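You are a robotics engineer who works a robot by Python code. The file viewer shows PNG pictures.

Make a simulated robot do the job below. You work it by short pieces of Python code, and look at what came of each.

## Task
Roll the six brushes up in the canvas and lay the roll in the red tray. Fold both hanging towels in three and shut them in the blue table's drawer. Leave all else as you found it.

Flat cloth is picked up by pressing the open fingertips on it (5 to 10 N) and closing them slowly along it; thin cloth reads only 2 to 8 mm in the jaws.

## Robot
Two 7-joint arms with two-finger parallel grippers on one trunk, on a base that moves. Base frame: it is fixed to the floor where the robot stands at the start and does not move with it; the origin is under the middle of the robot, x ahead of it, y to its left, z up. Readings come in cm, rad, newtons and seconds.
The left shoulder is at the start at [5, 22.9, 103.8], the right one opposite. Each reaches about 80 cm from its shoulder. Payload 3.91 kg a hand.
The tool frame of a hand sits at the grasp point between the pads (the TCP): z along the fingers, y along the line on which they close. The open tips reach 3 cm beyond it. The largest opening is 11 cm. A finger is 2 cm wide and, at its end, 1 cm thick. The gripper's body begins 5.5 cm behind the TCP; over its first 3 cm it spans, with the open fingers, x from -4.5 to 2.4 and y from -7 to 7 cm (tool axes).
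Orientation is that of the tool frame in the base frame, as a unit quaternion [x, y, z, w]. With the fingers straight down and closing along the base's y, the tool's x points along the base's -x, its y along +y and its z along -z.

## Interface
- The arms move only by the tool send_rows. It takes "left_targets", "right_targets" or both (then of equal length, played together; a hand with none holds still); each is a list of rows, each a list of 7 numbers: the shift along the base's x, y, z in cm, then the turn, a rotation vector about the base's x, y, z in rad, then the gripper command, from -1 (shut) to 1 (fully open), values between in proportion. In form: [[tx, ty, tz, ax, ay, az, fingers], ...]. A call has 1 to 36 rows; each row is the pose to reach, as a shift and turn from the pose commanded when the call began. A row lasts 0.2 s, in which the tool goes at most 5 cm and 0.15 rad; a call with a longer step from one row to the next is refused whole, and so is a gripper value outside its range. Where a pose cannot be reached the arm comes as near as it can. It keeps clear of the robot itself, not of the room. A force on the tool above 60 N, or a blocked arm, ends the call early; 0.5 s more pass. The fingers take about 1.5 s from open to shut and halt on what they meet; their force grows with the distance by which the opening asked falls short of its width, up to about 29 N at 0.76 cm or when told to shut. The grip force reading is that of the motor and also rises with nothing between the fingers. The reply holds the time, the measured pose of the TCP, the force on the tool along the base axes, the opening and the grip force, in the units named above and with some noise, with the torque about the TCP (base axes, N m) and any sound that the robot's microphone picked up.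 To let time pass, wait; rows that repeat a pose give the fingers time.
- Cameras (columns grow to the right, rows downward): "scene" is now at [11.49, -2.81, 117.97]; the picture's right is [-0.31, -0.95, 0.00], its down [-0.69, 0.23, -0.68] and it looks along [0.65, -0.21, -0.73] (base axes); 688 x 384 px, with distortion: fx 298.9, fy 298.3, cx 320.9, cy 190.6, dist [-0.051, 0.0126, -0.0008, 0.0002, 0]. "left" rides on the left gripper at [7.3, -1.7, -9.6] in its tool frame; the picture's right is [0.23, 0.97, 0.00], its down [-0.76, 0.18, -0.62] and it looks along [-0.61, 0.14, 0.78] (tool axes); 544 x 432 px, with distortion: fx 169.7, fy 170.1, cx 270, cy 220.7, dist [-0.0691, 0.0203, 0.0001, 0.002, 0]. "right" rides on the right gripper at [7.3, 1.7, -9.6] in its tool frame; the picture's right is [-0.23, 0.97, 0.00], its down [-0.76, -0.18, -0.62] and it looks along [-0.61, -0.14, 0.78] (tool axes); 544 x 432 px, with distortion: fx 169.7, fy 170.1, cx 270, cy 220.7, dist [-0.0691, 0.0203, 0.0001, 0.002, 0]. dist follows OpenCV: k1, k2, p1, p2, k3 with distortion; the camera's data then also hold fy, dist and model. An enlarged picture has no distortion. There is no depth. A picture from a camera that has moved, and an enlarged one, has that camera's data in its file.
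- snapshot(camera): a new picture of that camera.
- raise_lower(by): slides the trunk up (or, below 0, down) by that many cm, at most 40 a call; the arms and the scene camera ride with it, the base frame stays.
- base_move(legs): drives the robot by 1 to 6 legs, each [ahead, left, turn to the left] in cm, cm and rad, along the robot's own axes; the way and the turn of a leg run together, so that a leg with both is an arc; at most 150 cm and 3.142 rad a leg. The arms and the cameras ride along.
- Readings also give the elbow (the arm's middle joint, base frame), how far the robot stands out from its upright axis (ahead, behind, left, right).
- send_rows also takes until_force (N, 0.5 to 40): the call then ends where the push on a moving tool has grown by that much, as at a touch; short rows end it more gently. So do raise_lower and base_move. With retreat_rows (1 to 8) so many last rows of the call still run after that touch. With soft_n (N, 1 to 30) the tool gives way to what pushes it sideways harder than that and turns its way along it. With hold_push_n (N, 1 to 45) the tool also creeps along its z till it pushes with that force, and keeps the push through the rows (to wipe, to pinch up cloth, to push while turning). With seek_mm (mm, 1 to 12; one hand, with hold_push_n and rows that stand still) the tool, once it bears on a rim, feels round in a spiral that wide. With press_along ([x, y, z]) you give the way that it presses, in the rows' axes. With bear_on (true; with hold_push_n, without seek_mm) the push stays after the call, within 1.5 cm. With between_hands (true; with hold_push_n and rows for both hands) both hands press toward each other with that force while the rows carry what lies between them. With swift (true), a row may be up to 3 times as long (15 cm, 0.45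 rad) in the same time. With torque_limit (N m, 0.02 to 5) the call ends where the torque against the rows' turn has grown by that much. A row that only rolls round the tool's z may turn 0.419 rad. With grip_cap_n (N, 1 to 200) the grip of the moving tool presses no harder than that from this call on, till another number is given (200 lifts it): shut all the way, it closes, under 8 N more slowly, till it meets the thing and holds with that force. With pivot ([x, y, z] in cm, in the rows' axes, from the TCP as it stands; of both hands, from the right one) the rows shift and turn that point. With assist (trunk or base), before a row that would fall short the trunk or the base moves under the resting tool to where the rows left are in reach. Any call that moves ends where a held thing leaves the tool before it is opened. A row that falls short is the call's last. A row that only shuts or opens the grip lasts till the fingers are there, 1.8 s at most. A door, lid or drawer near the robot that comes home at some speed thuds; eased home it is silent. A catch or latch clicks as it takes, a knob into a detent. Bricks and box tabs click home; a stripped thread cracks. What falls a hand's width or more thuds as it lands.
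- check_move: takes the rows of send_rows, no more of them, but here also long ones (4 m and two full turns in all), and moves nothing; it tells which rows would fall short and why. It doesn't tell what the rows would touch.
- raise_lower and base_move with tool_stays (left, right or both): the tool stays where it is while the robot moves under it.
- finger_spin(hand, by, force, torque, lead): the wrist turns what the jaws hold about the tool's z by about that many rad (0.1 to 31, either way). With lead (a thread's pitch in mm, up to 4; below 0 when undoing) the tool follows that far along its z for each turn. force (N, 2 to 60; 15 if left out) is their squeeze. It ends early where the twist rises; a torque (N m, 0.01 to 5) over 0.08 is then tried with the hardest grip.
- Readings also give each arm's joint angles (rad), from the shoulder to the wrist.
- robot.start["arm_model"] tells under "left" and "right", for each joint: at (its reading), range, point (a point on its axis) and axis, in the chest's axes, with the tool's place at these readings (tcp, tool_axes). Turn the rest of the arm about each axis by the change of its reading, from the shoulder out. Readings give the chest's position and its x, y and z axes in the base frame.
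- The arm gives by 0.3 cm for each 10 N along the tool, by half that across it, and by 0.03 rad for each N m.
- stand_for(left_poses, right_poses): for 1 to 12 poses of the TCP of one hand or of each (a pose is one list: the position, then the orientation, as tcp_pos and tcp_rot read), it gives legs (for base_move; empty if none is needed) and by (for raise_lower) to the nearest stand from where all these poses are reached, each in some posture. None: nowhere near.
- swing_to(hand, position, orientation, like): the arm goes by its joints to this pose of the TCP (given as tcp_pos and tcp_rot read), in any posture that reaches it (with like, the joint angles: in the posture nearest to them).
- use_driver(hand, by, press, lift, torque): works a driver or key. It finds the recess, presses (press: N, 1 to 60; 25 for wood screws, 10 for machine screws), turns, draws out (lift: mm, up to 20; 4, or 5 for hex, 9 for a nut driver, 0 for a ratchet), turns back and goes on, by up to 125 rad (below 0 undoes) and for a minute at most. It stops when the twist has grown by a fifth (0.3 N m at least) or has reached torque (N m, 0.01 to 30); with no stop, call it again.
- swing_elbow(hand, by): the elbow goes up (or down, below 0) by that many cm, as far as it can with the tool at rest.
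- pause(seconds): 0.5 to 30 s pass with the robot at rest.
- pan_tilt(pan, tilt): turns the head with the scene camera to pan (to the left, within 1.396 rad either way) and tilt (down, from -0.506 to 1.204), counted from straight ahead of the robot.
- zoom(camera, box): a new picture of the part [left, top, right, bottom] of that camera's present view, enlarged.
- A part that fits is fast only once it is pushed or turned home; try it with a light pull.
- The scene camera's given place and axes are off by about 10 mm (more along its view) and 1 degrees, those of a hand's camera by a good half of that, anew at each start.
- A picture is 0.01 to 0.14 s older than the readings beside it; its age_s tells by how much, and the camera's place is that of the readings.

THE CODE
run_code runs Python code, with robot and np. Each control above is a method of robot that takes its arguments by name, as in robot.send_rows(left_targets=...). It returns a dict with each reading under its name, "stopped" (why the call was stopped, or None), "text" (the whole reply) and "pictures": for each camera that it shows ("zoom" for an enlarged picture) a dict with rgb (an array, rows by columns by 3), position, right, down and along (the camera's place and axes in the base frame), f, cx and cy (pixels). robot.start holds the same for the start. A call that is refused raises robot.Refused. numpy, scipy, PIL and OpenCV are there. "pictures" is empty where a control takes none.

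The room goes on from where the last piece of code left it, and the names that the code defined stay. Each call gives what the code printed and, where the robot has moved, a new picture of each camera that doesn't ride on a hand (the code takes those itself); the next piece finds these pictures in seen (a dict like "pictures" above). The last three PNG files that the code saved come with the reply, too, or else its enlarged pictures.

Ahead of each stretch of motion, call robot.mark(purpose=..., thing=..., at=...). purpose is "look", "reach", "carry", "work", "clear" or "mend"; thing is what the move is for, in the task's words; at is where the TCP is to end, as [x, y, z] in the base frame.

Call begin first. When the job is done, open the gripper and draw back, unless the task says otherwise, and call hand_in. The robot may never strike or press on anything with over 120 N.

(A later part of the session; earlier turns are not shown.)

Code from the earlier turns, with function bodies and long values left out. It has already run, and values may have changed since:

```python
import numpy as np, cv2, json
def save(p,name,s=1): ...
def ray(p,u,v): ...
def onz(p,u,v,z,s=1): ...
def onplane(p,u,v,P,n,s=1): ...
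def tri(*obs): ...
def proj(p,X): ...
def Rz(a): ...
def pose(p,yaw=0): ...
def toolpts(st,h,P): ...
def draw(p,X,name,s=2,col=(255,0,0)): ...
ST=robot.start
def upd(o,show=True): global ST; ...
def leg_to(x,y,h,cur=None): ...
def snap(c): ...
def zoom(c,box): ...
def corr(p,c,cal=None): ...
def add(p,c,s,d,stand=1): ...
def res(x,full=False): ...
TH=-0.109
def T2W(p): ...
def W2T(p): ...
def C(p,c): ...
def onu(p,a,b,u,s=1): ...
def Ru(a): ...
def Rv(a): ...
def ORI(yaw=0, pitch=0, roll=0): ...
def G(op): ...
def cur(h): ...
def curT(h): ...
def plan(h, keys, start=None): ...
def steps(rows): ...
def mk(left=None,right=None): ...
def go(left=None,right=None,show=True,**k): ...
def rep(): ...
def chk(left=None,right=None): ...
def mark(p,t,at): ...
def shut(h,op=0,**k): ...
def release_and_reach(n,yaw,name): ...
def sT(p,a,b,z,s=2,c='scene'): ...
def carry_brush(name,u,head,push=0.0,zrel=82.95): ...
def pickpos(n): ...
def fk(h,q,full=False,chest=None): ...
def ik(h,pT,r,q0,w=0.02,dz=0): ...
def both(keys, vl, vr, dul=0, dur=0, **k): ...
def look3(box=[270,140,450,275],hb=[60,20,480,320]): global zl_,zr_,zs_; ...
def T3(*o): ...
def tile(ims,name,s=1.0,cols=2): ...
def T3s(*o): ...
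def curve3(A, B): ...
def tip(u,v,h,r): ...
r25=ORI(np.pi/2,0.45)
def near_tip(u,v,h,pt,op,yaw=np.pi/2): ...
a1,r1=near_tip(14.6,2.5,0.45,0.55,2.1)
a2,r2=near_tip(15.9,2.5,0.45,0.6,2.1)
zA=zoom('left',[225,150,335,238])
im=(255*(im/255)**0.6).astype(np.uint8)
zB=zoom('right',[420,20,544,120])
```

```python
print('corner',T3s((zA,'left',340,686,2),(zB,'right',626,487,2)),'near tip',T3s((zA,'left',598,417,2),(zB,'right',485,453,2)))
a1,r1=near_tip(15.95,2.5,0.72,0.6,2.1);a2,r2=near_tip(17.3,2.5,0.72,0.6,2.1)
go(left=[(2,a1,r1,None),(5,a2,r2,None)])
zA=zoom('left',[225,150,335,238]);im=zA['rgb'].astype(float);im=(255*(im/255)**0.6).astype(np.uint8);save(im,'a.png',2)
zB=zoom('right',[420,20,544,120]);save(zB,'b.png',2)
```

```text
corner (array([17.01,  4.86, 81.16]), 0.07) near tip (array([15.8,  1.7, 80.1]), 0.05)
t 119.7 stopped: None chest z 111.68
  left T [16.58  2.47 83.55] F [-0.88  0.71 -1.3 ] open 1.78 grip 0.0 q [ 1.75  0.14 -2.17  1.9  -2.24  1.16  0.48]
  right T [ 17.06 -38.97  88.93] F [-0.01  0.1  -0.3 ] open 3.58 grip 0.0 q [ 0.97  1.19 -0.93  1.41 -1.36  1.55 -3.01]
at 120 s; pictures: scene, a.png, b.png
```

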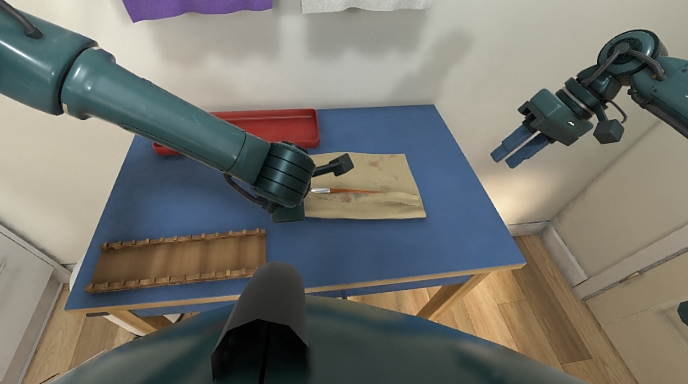

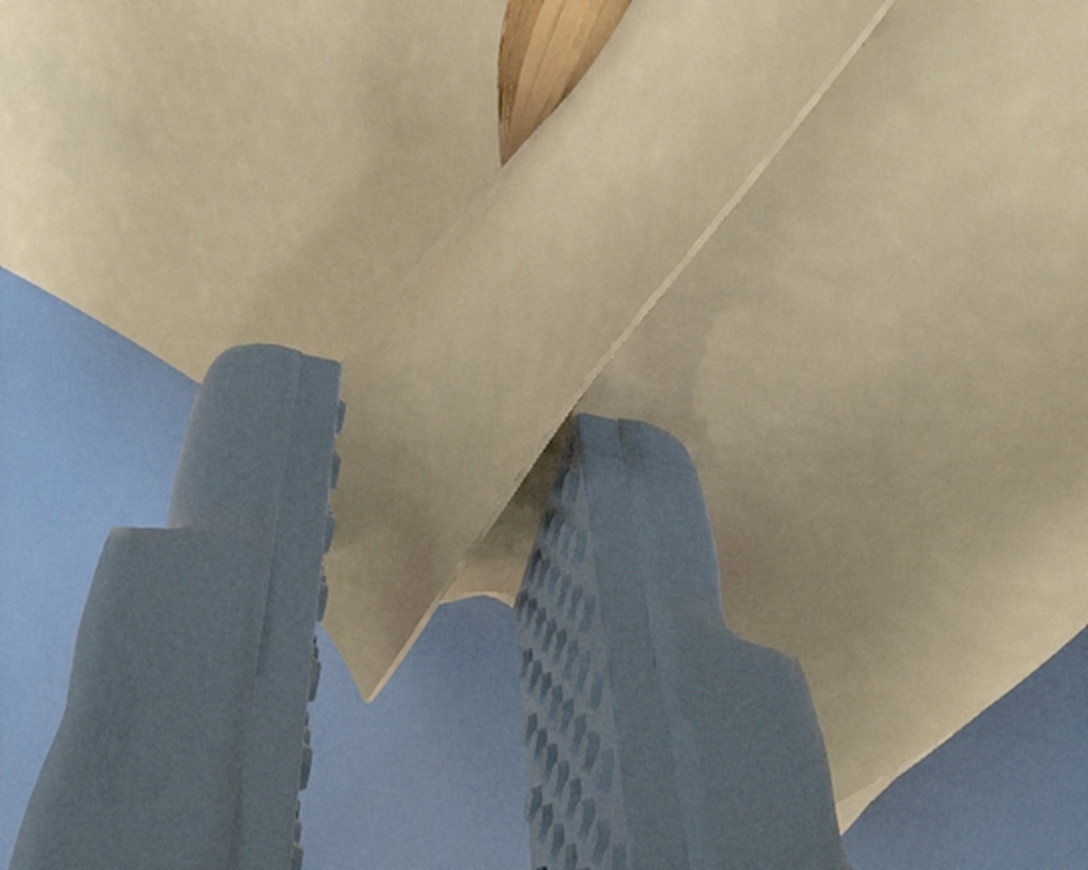

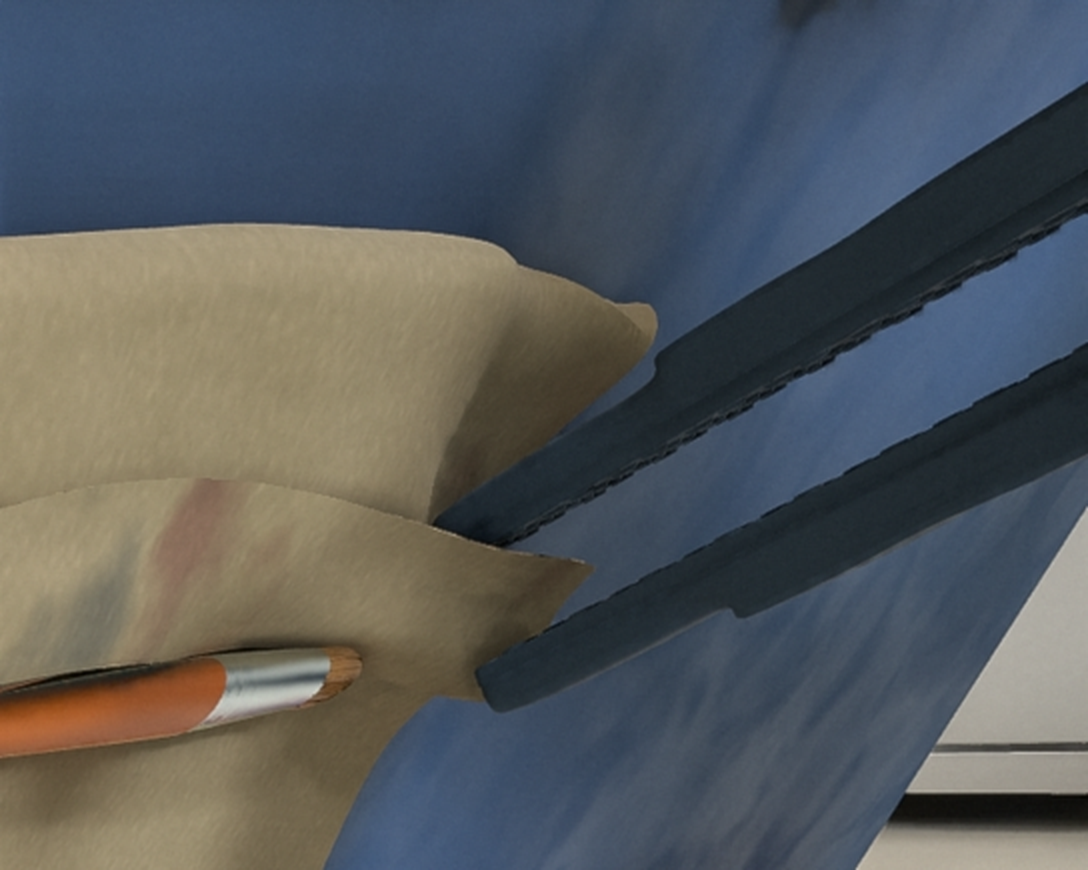

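```python
c=curT('left')
go(left=[(4,c+[0.45,0,-0.1],None,0),(1,None,None,0)],show=False);print(ST['left_opening'],ST['left_grasp_force'])
zA=zoom('left',[225,150,335,238]);save(zA,'a.png',2)
r0=ORI(np.pi/2,0.2)
go(left=[(6,tip(18.6,3.0,3.2,r0),r0,None)])
look3(hb=[100,0,544,290])
```

```text
0.16 29.0
t 123.0 stopped: None chest z 111.61
  left T [18.02  2.97 85.98] F [-0.22  0.18 -0.6 ] open 0.16 grip 28.9 q [ 1.77  0.21 -2.04  1.67 -1.62  1.11 -0.09]
  right T [ 17.07 -38.97  88.93] F [-0.21  0.08 -0.2 ] open 3.58 grip 0.0 q [ 0.98  1.19 -0.93  1.41 -1.36  1.55 -3.01]
at 123 s; pictures: scene, l.png, r.png, s.png
```

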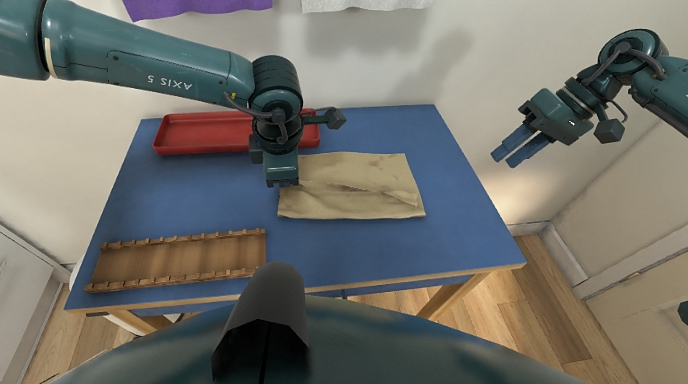

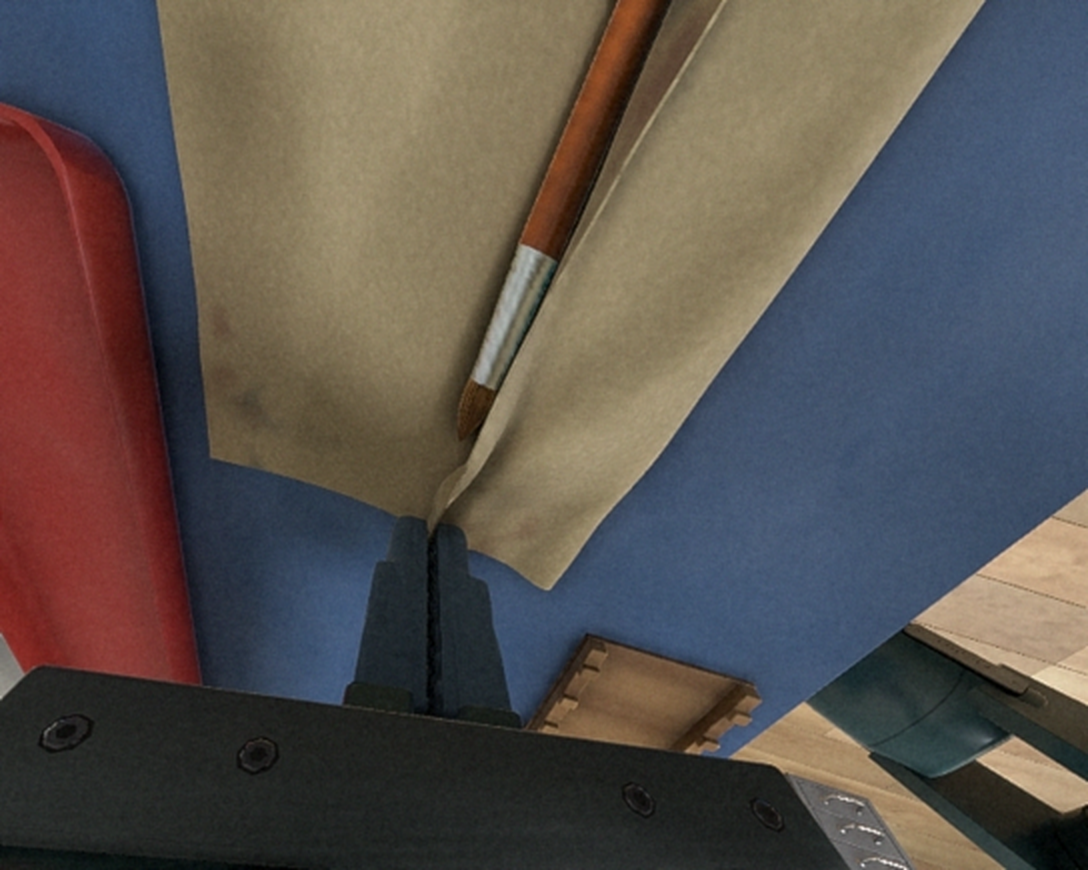

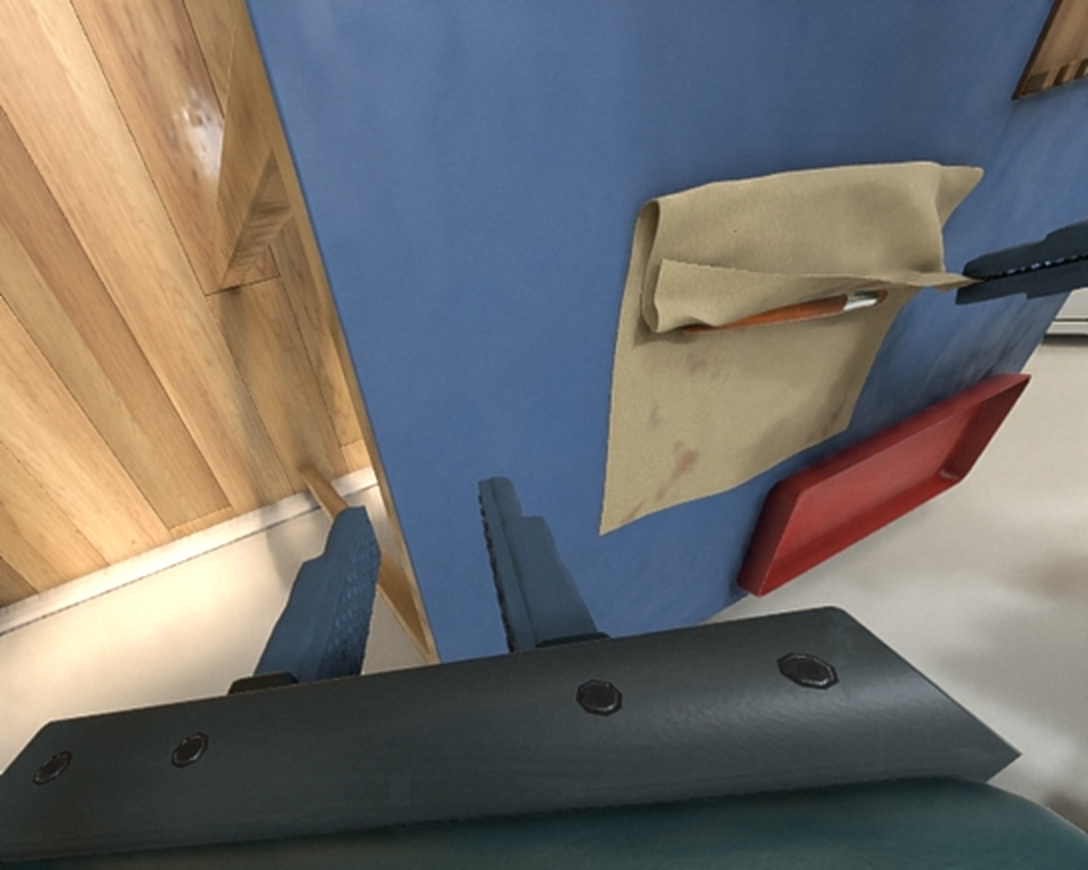

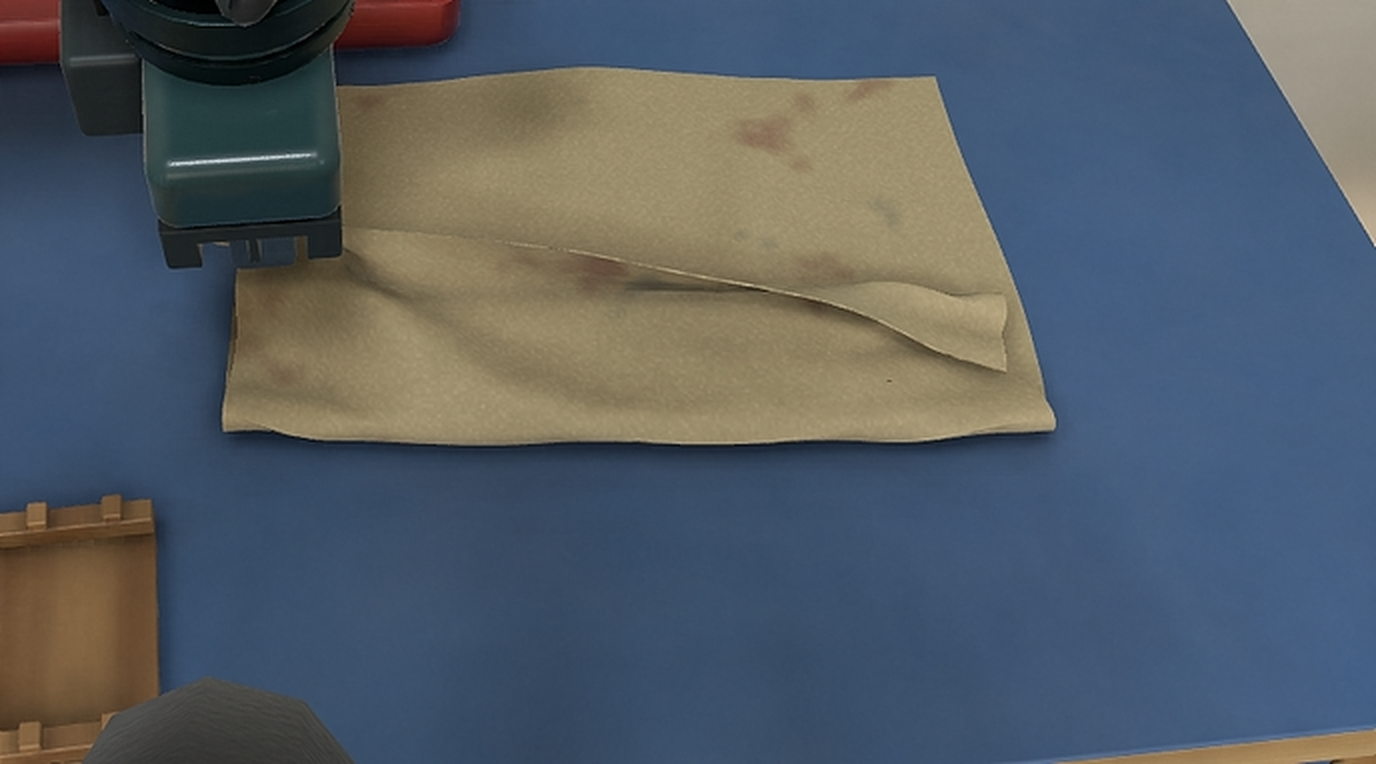

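```python
zB=zoom('right',[330,60,480,150]);save(zB,'b.png',2)
zD=zoom('scene',[335,175,435,225]);save(zD,'a.png',2)
```

```text
at 123 s; pictures: b.png, a.png
```

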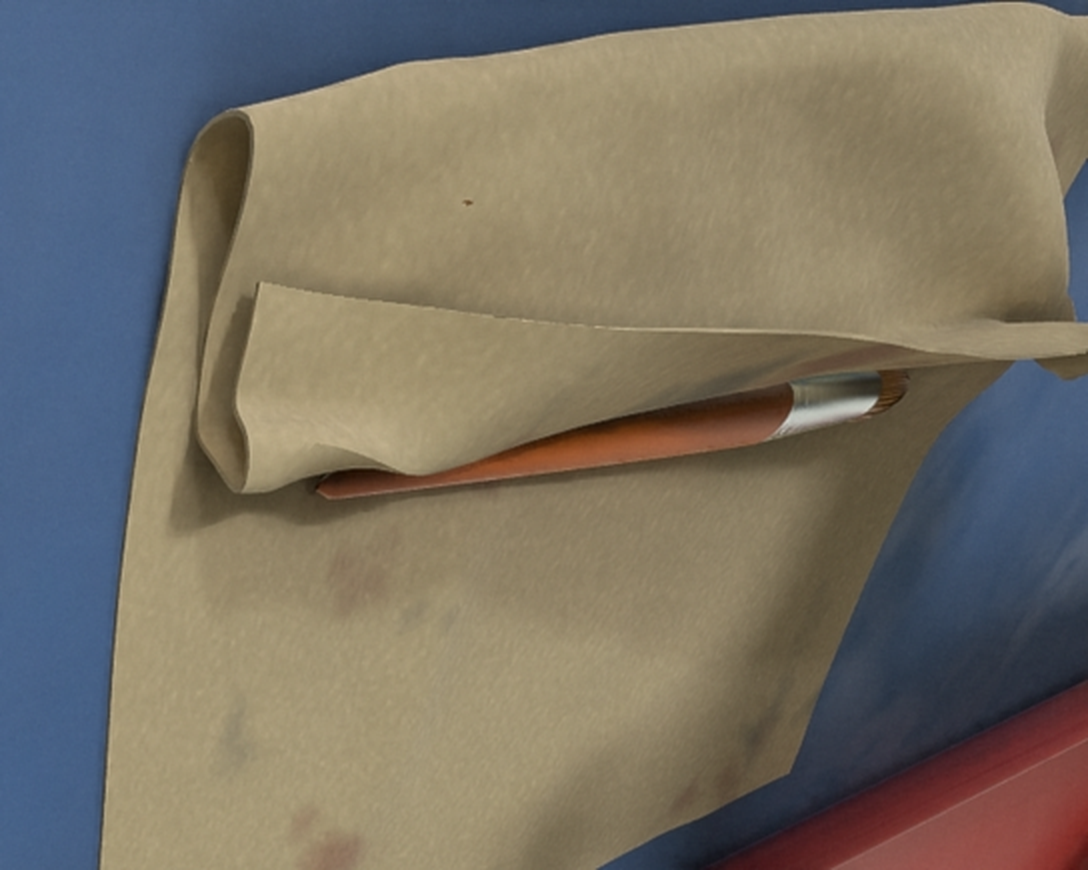

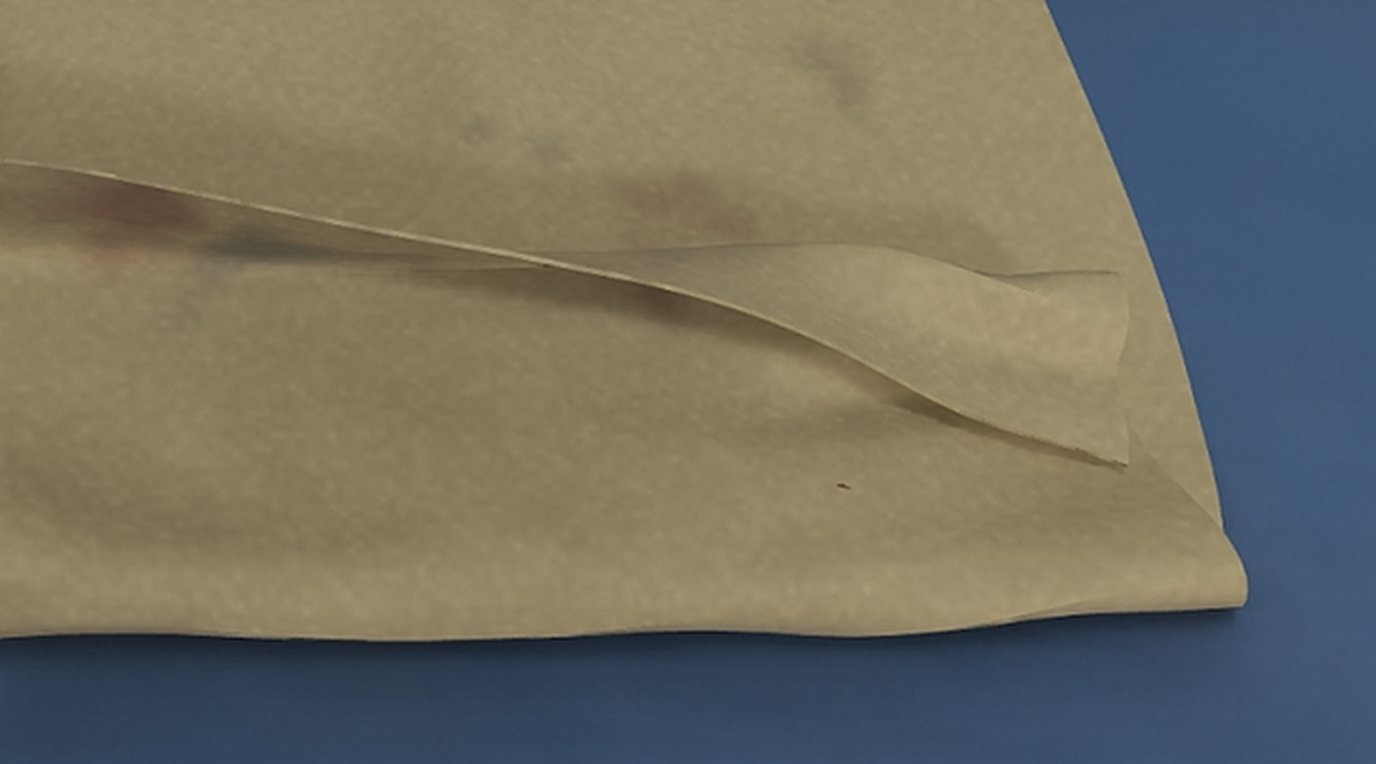

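```python
print('corner',T3s((zD,'scene',1127,464,2),(zB,'right',259,283,2)),'speck',T3s((zD,'scene',843,485,2),(zB,'right',467,202,2)),'crest end',T3s((zD,'scene',1120,272,2),(zB,'right',240,492,2)))
print(curve3((zD,'scene',2,[(1040,441),(950,409),(850,356),(750,312),(640,281),(500,252),(300,213),(100,174)]),(zB,'right',2,[(259,283),(380,300),(500,317),(600,325),(760,332),(870,341),(980,357),(1080,355)])))
print('far R',T3s((zs_,'scene',935,76,2),(zr_,'right',602,535,2)),'far L',T3s((zl_,'left',210,459,2),(zr_,'right',848,430,2)))
print('orange head',T3s((zl_,'left',539,250,2),(zB,'right',785,412,2)),'tail',sT(zB,316,490,80.0,2,'right'))
print('fold',[sT(zs_,a,b,80.3)[:2] for a,b in [(224,431),(480,444),(700,443),(900,441),(1053,429)]])
```

```text
corner (array([ 12.72, -21.22,  80.31]), 0.08) speck (array([ 12.5 , -17.11,  80.67]), 0.08) crest end (array([ 15.47, -21.84,  80.94]), 0.09)
[[ 13.06 -19.98  80.66   0.01]
 [ 13.47 -18.78  80.97   0.01]
 [ 13.98 -17.37  81.66   0.  ]
 [ 14.41 -15.98  82.25   0.  ]
 [ 14.79 -14.5   82.62   0.01]
 [ 15.24 -12.66  82.89   0.  ]
 [ 15.9  -10.05  83.21   0.01]
 [ 16.61  -7.47  83.45   0.  ]]
far R (array([ 27.14, -23.24,  79.7 ]), 0.14) far L (array([29.04,  4.19, 79.49]), 0.04)
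orange head (array([17.89, -5.35, 80.52]), 0.02) tail [ 16.09 -18.87  80.  ]
fold [array([13.02,  4.49]), array([11.73, -3.54]), array([ 11.07, -10.53]), array([ 10.52, -16.94]), array([ 10.48, -22.02])]
at 123 s; pictures: none, as the robot has not moved
```

```python
def near_tip2(u,v,h,pt,op,yaw,roll):
    r=ORI(yaw,pt,roll);y=Rz(-TH).apply(r.apply([0,1,0]));y=y*np.sign(y[0]);c=np.array([u,v,h])+op/2*y
    return tip(*c,r),r
a0,r0=near_tip2(12.6,-17.5,4.0,0.5,2.6,-np.pi/2,0.22);a1,r1=near_tip2(12.9,-16.3,1.75,0.5,2.6,-np.pi/2,0.22);a2,r2=near_tip2(15.0,-16.3,1.7,0.5,2.6,-np.pi/2,0.22)
Rk=[(14,a0,r0,2.6),(4,a1,None,None),(5,a2,None,None)]
chk(right=Rk)
mark('mend','canvas',a2)
go(right=Rk)
look3(hb=[170,100,400,284])
```

```text
right_targets 23 (np.float64(2.18), np.float64(0.114))
every row is in reach
t 128.0 stopped: None chest z 111.62
  left T [18.02  2.96 85.98] F [-0.23  0.28 -0.9 ] open 0.16 grip 29.4 q [ 1.77  0.21 -2.04  1.67 -1.62  1.11 -0.08]
  right T [ 14.74 -17.01  84.82] F [-0.3  -0.03 -0.7 ] open 2.68 grip 0.0 q [ 0.79  0.99 -1.06  2.19 -2.34  1.25 -0.42]
at 128 s; pictures: scene, l.png, r.png, s.png
```

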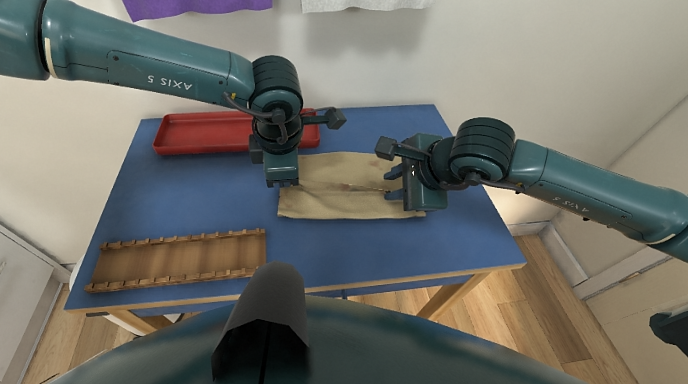

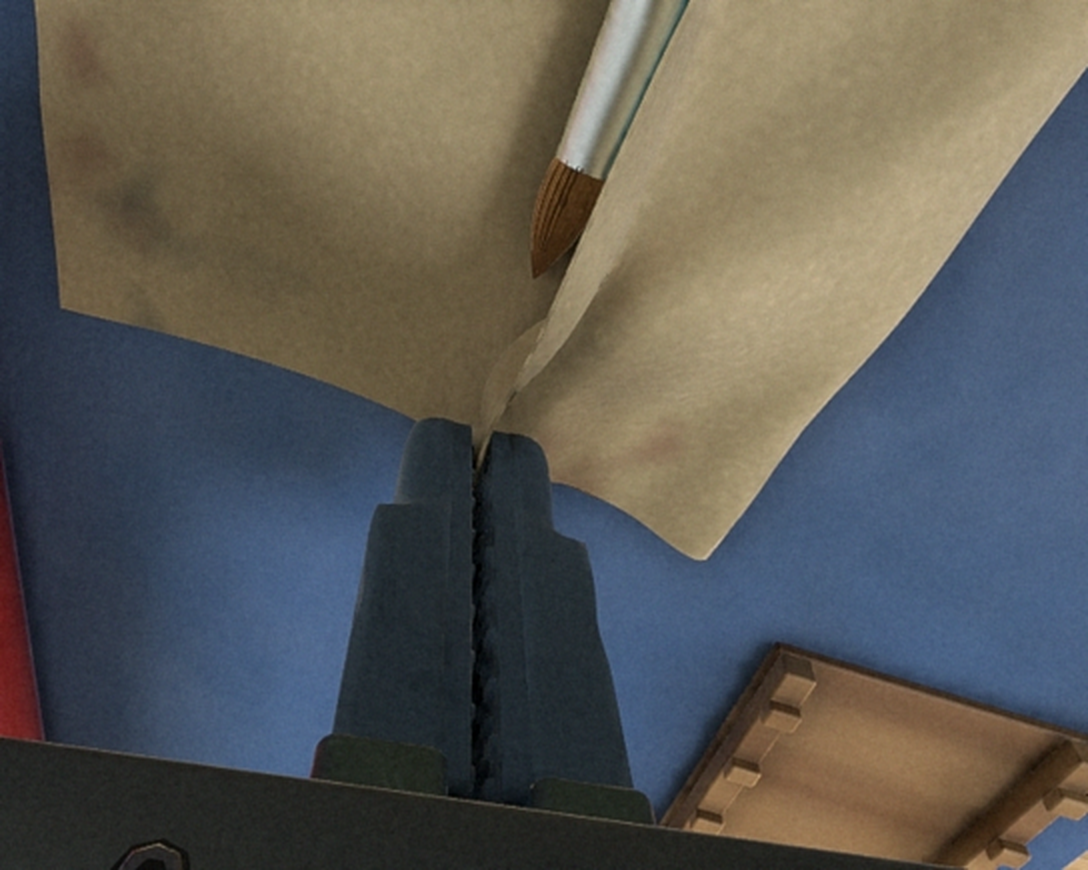

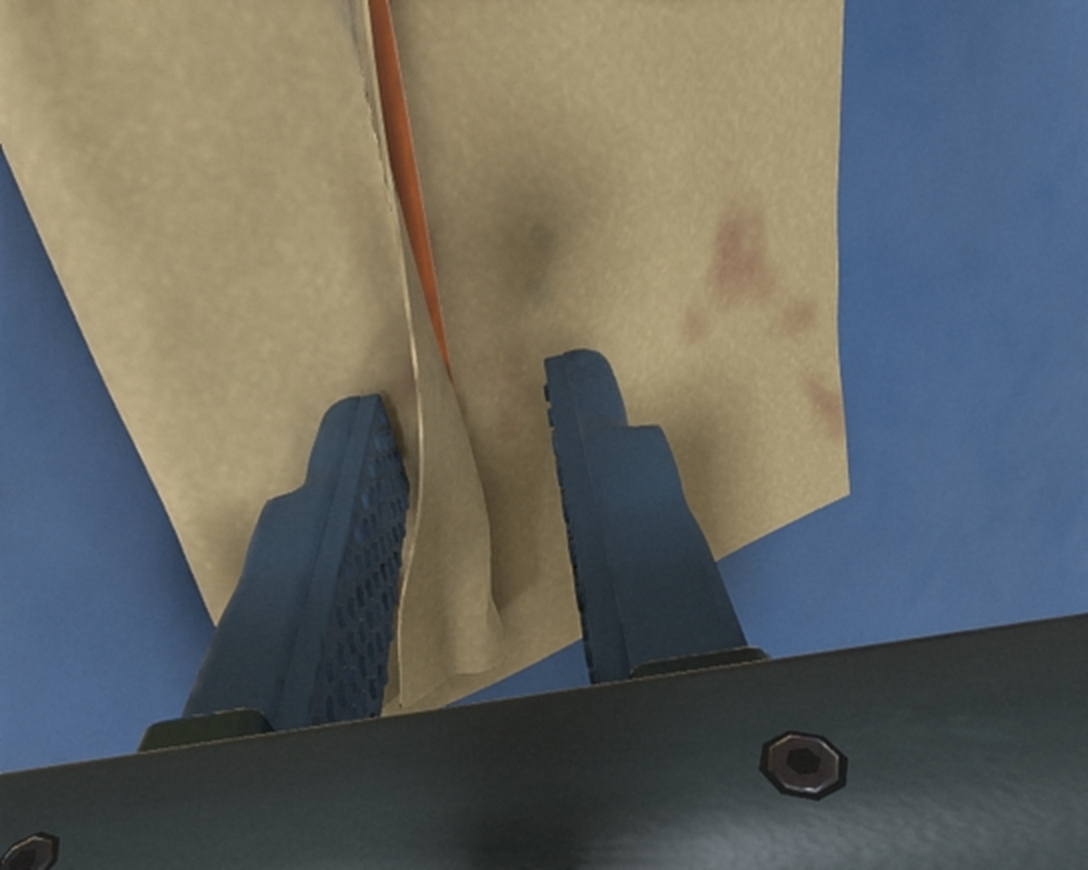

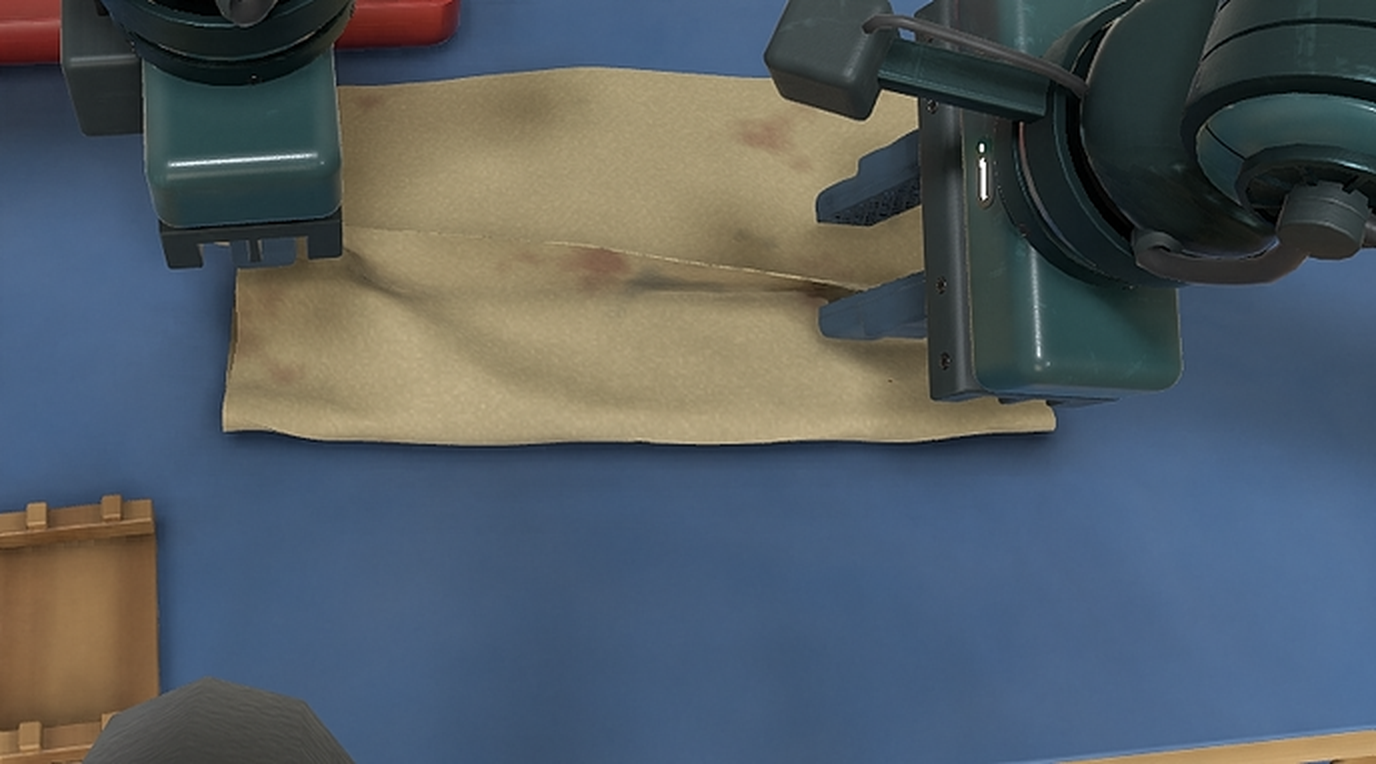

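```python
c=curT('right')
go(right=[(5,c+[-0.5,0,-0.35],None,0),(1,None,None,0)],show=False);print(ST['right_opening'],ST['right_grasp_force'])
rl=ORI(np.pi/2-0.08,0);rr=ORI(-np.pi/2-0.08,0,0.2)
mark('work','canvas',tip(20.9,3.0,0.35,rl))
go(left=[(5,tip(19.3,3.0,3.4,rl),rl,None),(3,tip(20.7,3.0,2.2,rl),None,None),(4,tip(20.9,3.0,0.35,rl),None,None)],
   right=[(5,tip(17.5,-16.5,3.4,rr),rr,None),(3,tip(19.0,-16.5,2.3,rr),None,None),(4,tip(19.2,-16.5,0.5,rr),None,None)])
look3(hb=[60,0,480,320])
```

```text
0.16 28.4
t 132.9 stopped: None chest z 111.65
  left T [20.82  3.04 83.32] F [-0.01  0.1   0.1 ] open 0.16 grip 29.4 q [ 1.65  0.16 -2.    1.35 -1.39  1.19 -0.5 ]
  right T [ 19.23 -17.03  83.29] F [-0.21  0.08  0.  ] open 0.16 grip 29.2 q [ 0.99  0.73 -1.06  1.66 -1.85  1.55 -0.71]
at 133 s; pictures: scene, l.png, r.png, s.png
```

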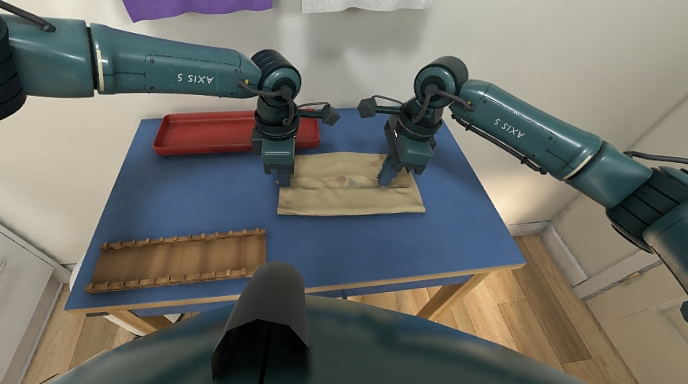

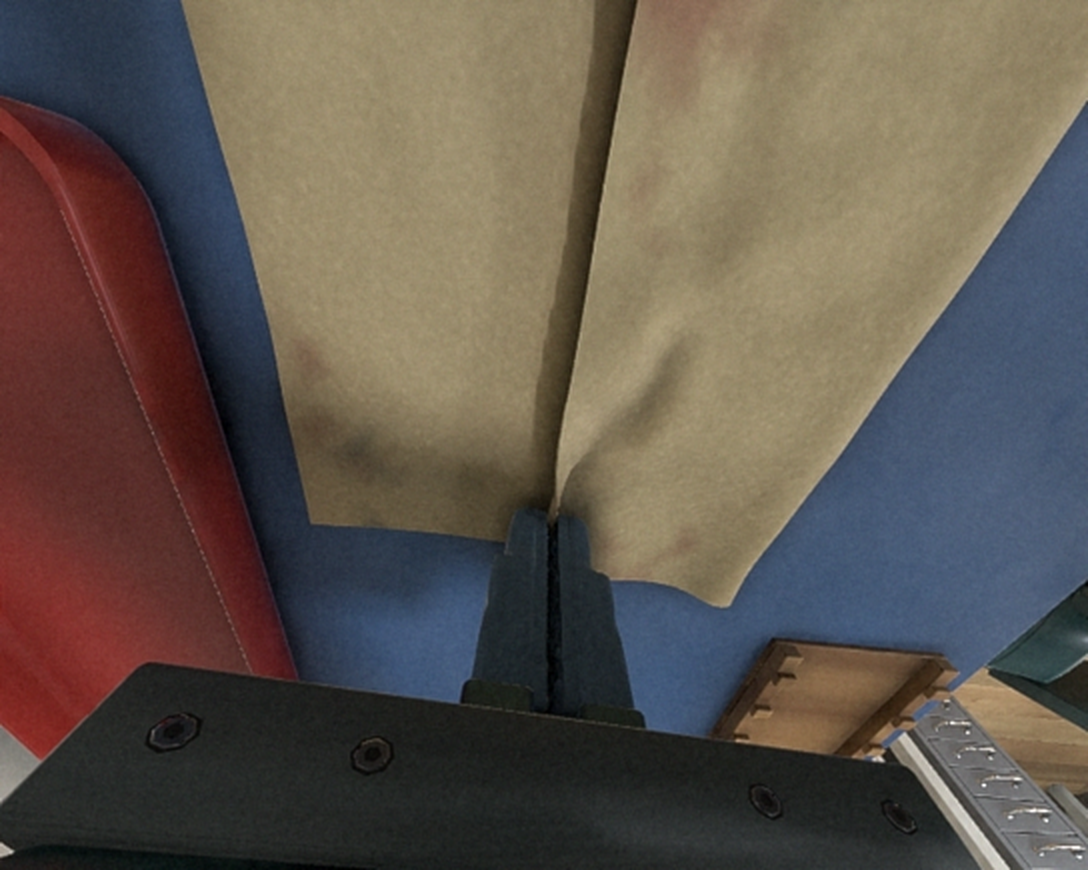

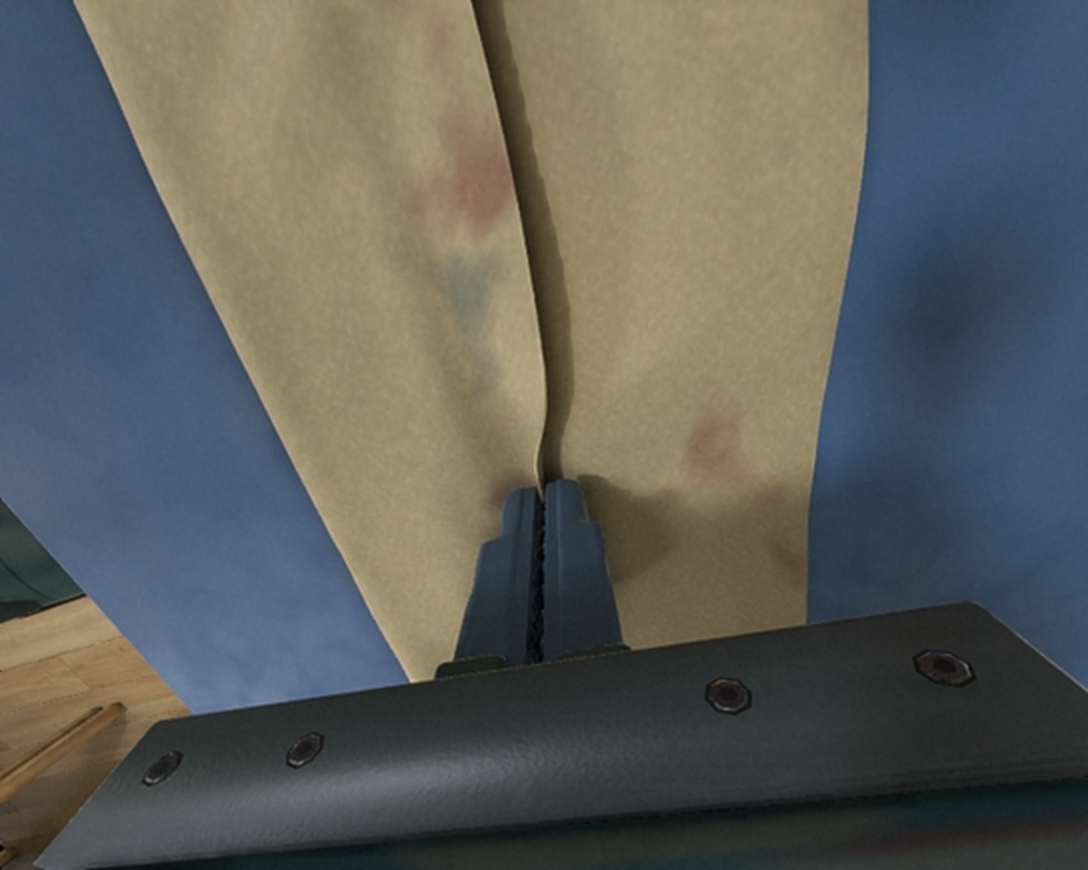

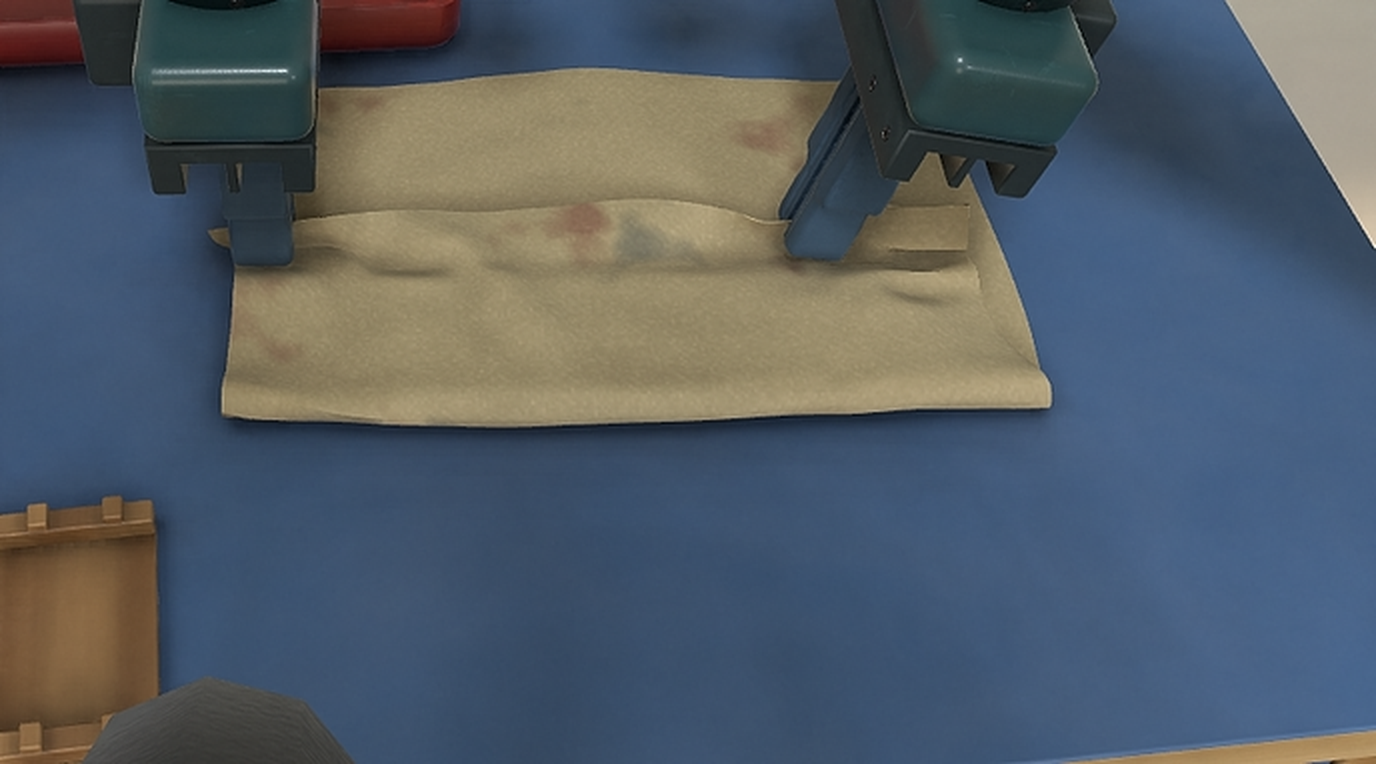

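```python
print('fold',[sT(zs_,a,b,80.3)[:2] for a,b in [(224,415),(480,427),(700,421),(900,410),(1050,406)]])
mark('work','canvas',tip(17.0,3.4,0.3,rl))
go(left=[(2,tip(20.7,3.4,0.3,rl),None,None),(10,tip(17.2,3.5,0.3,rl),None,None)],
   right=[(2,tip(19.1,-16.7,0.45,rr),None,None),(10,tip(16.3,-16.7,0.45,rr),None,None)])
look3(hb=[60,0,480,320])
```

```text
fold [array([13.67,  4.48]), array([12.4 , -3.63]), array([ 11.94, -10.71]), array([ 11.72, -17.3 ]), array([ 11.39, -22.26])]
t 136.0 stopped: None chest z 111.65
  left T [17.27  3.44 83.2 ] F [ 0.46 -2.36  0.2 ] open 0.16 grip 28.6 q [ 1.68  0.21 -2.02  1.53 -1.43  1.15 -0.37]
  right T [ 16.25 -17.34  83.34] F [0.32 2.55 0.1 ] open 0.16 grip 28.6 q [ 0.95  0.8  -1.06  1.79 -1.84  1.54 -0.65]
at 136 s; pictures: scene, l.png, r.png, s.png
```

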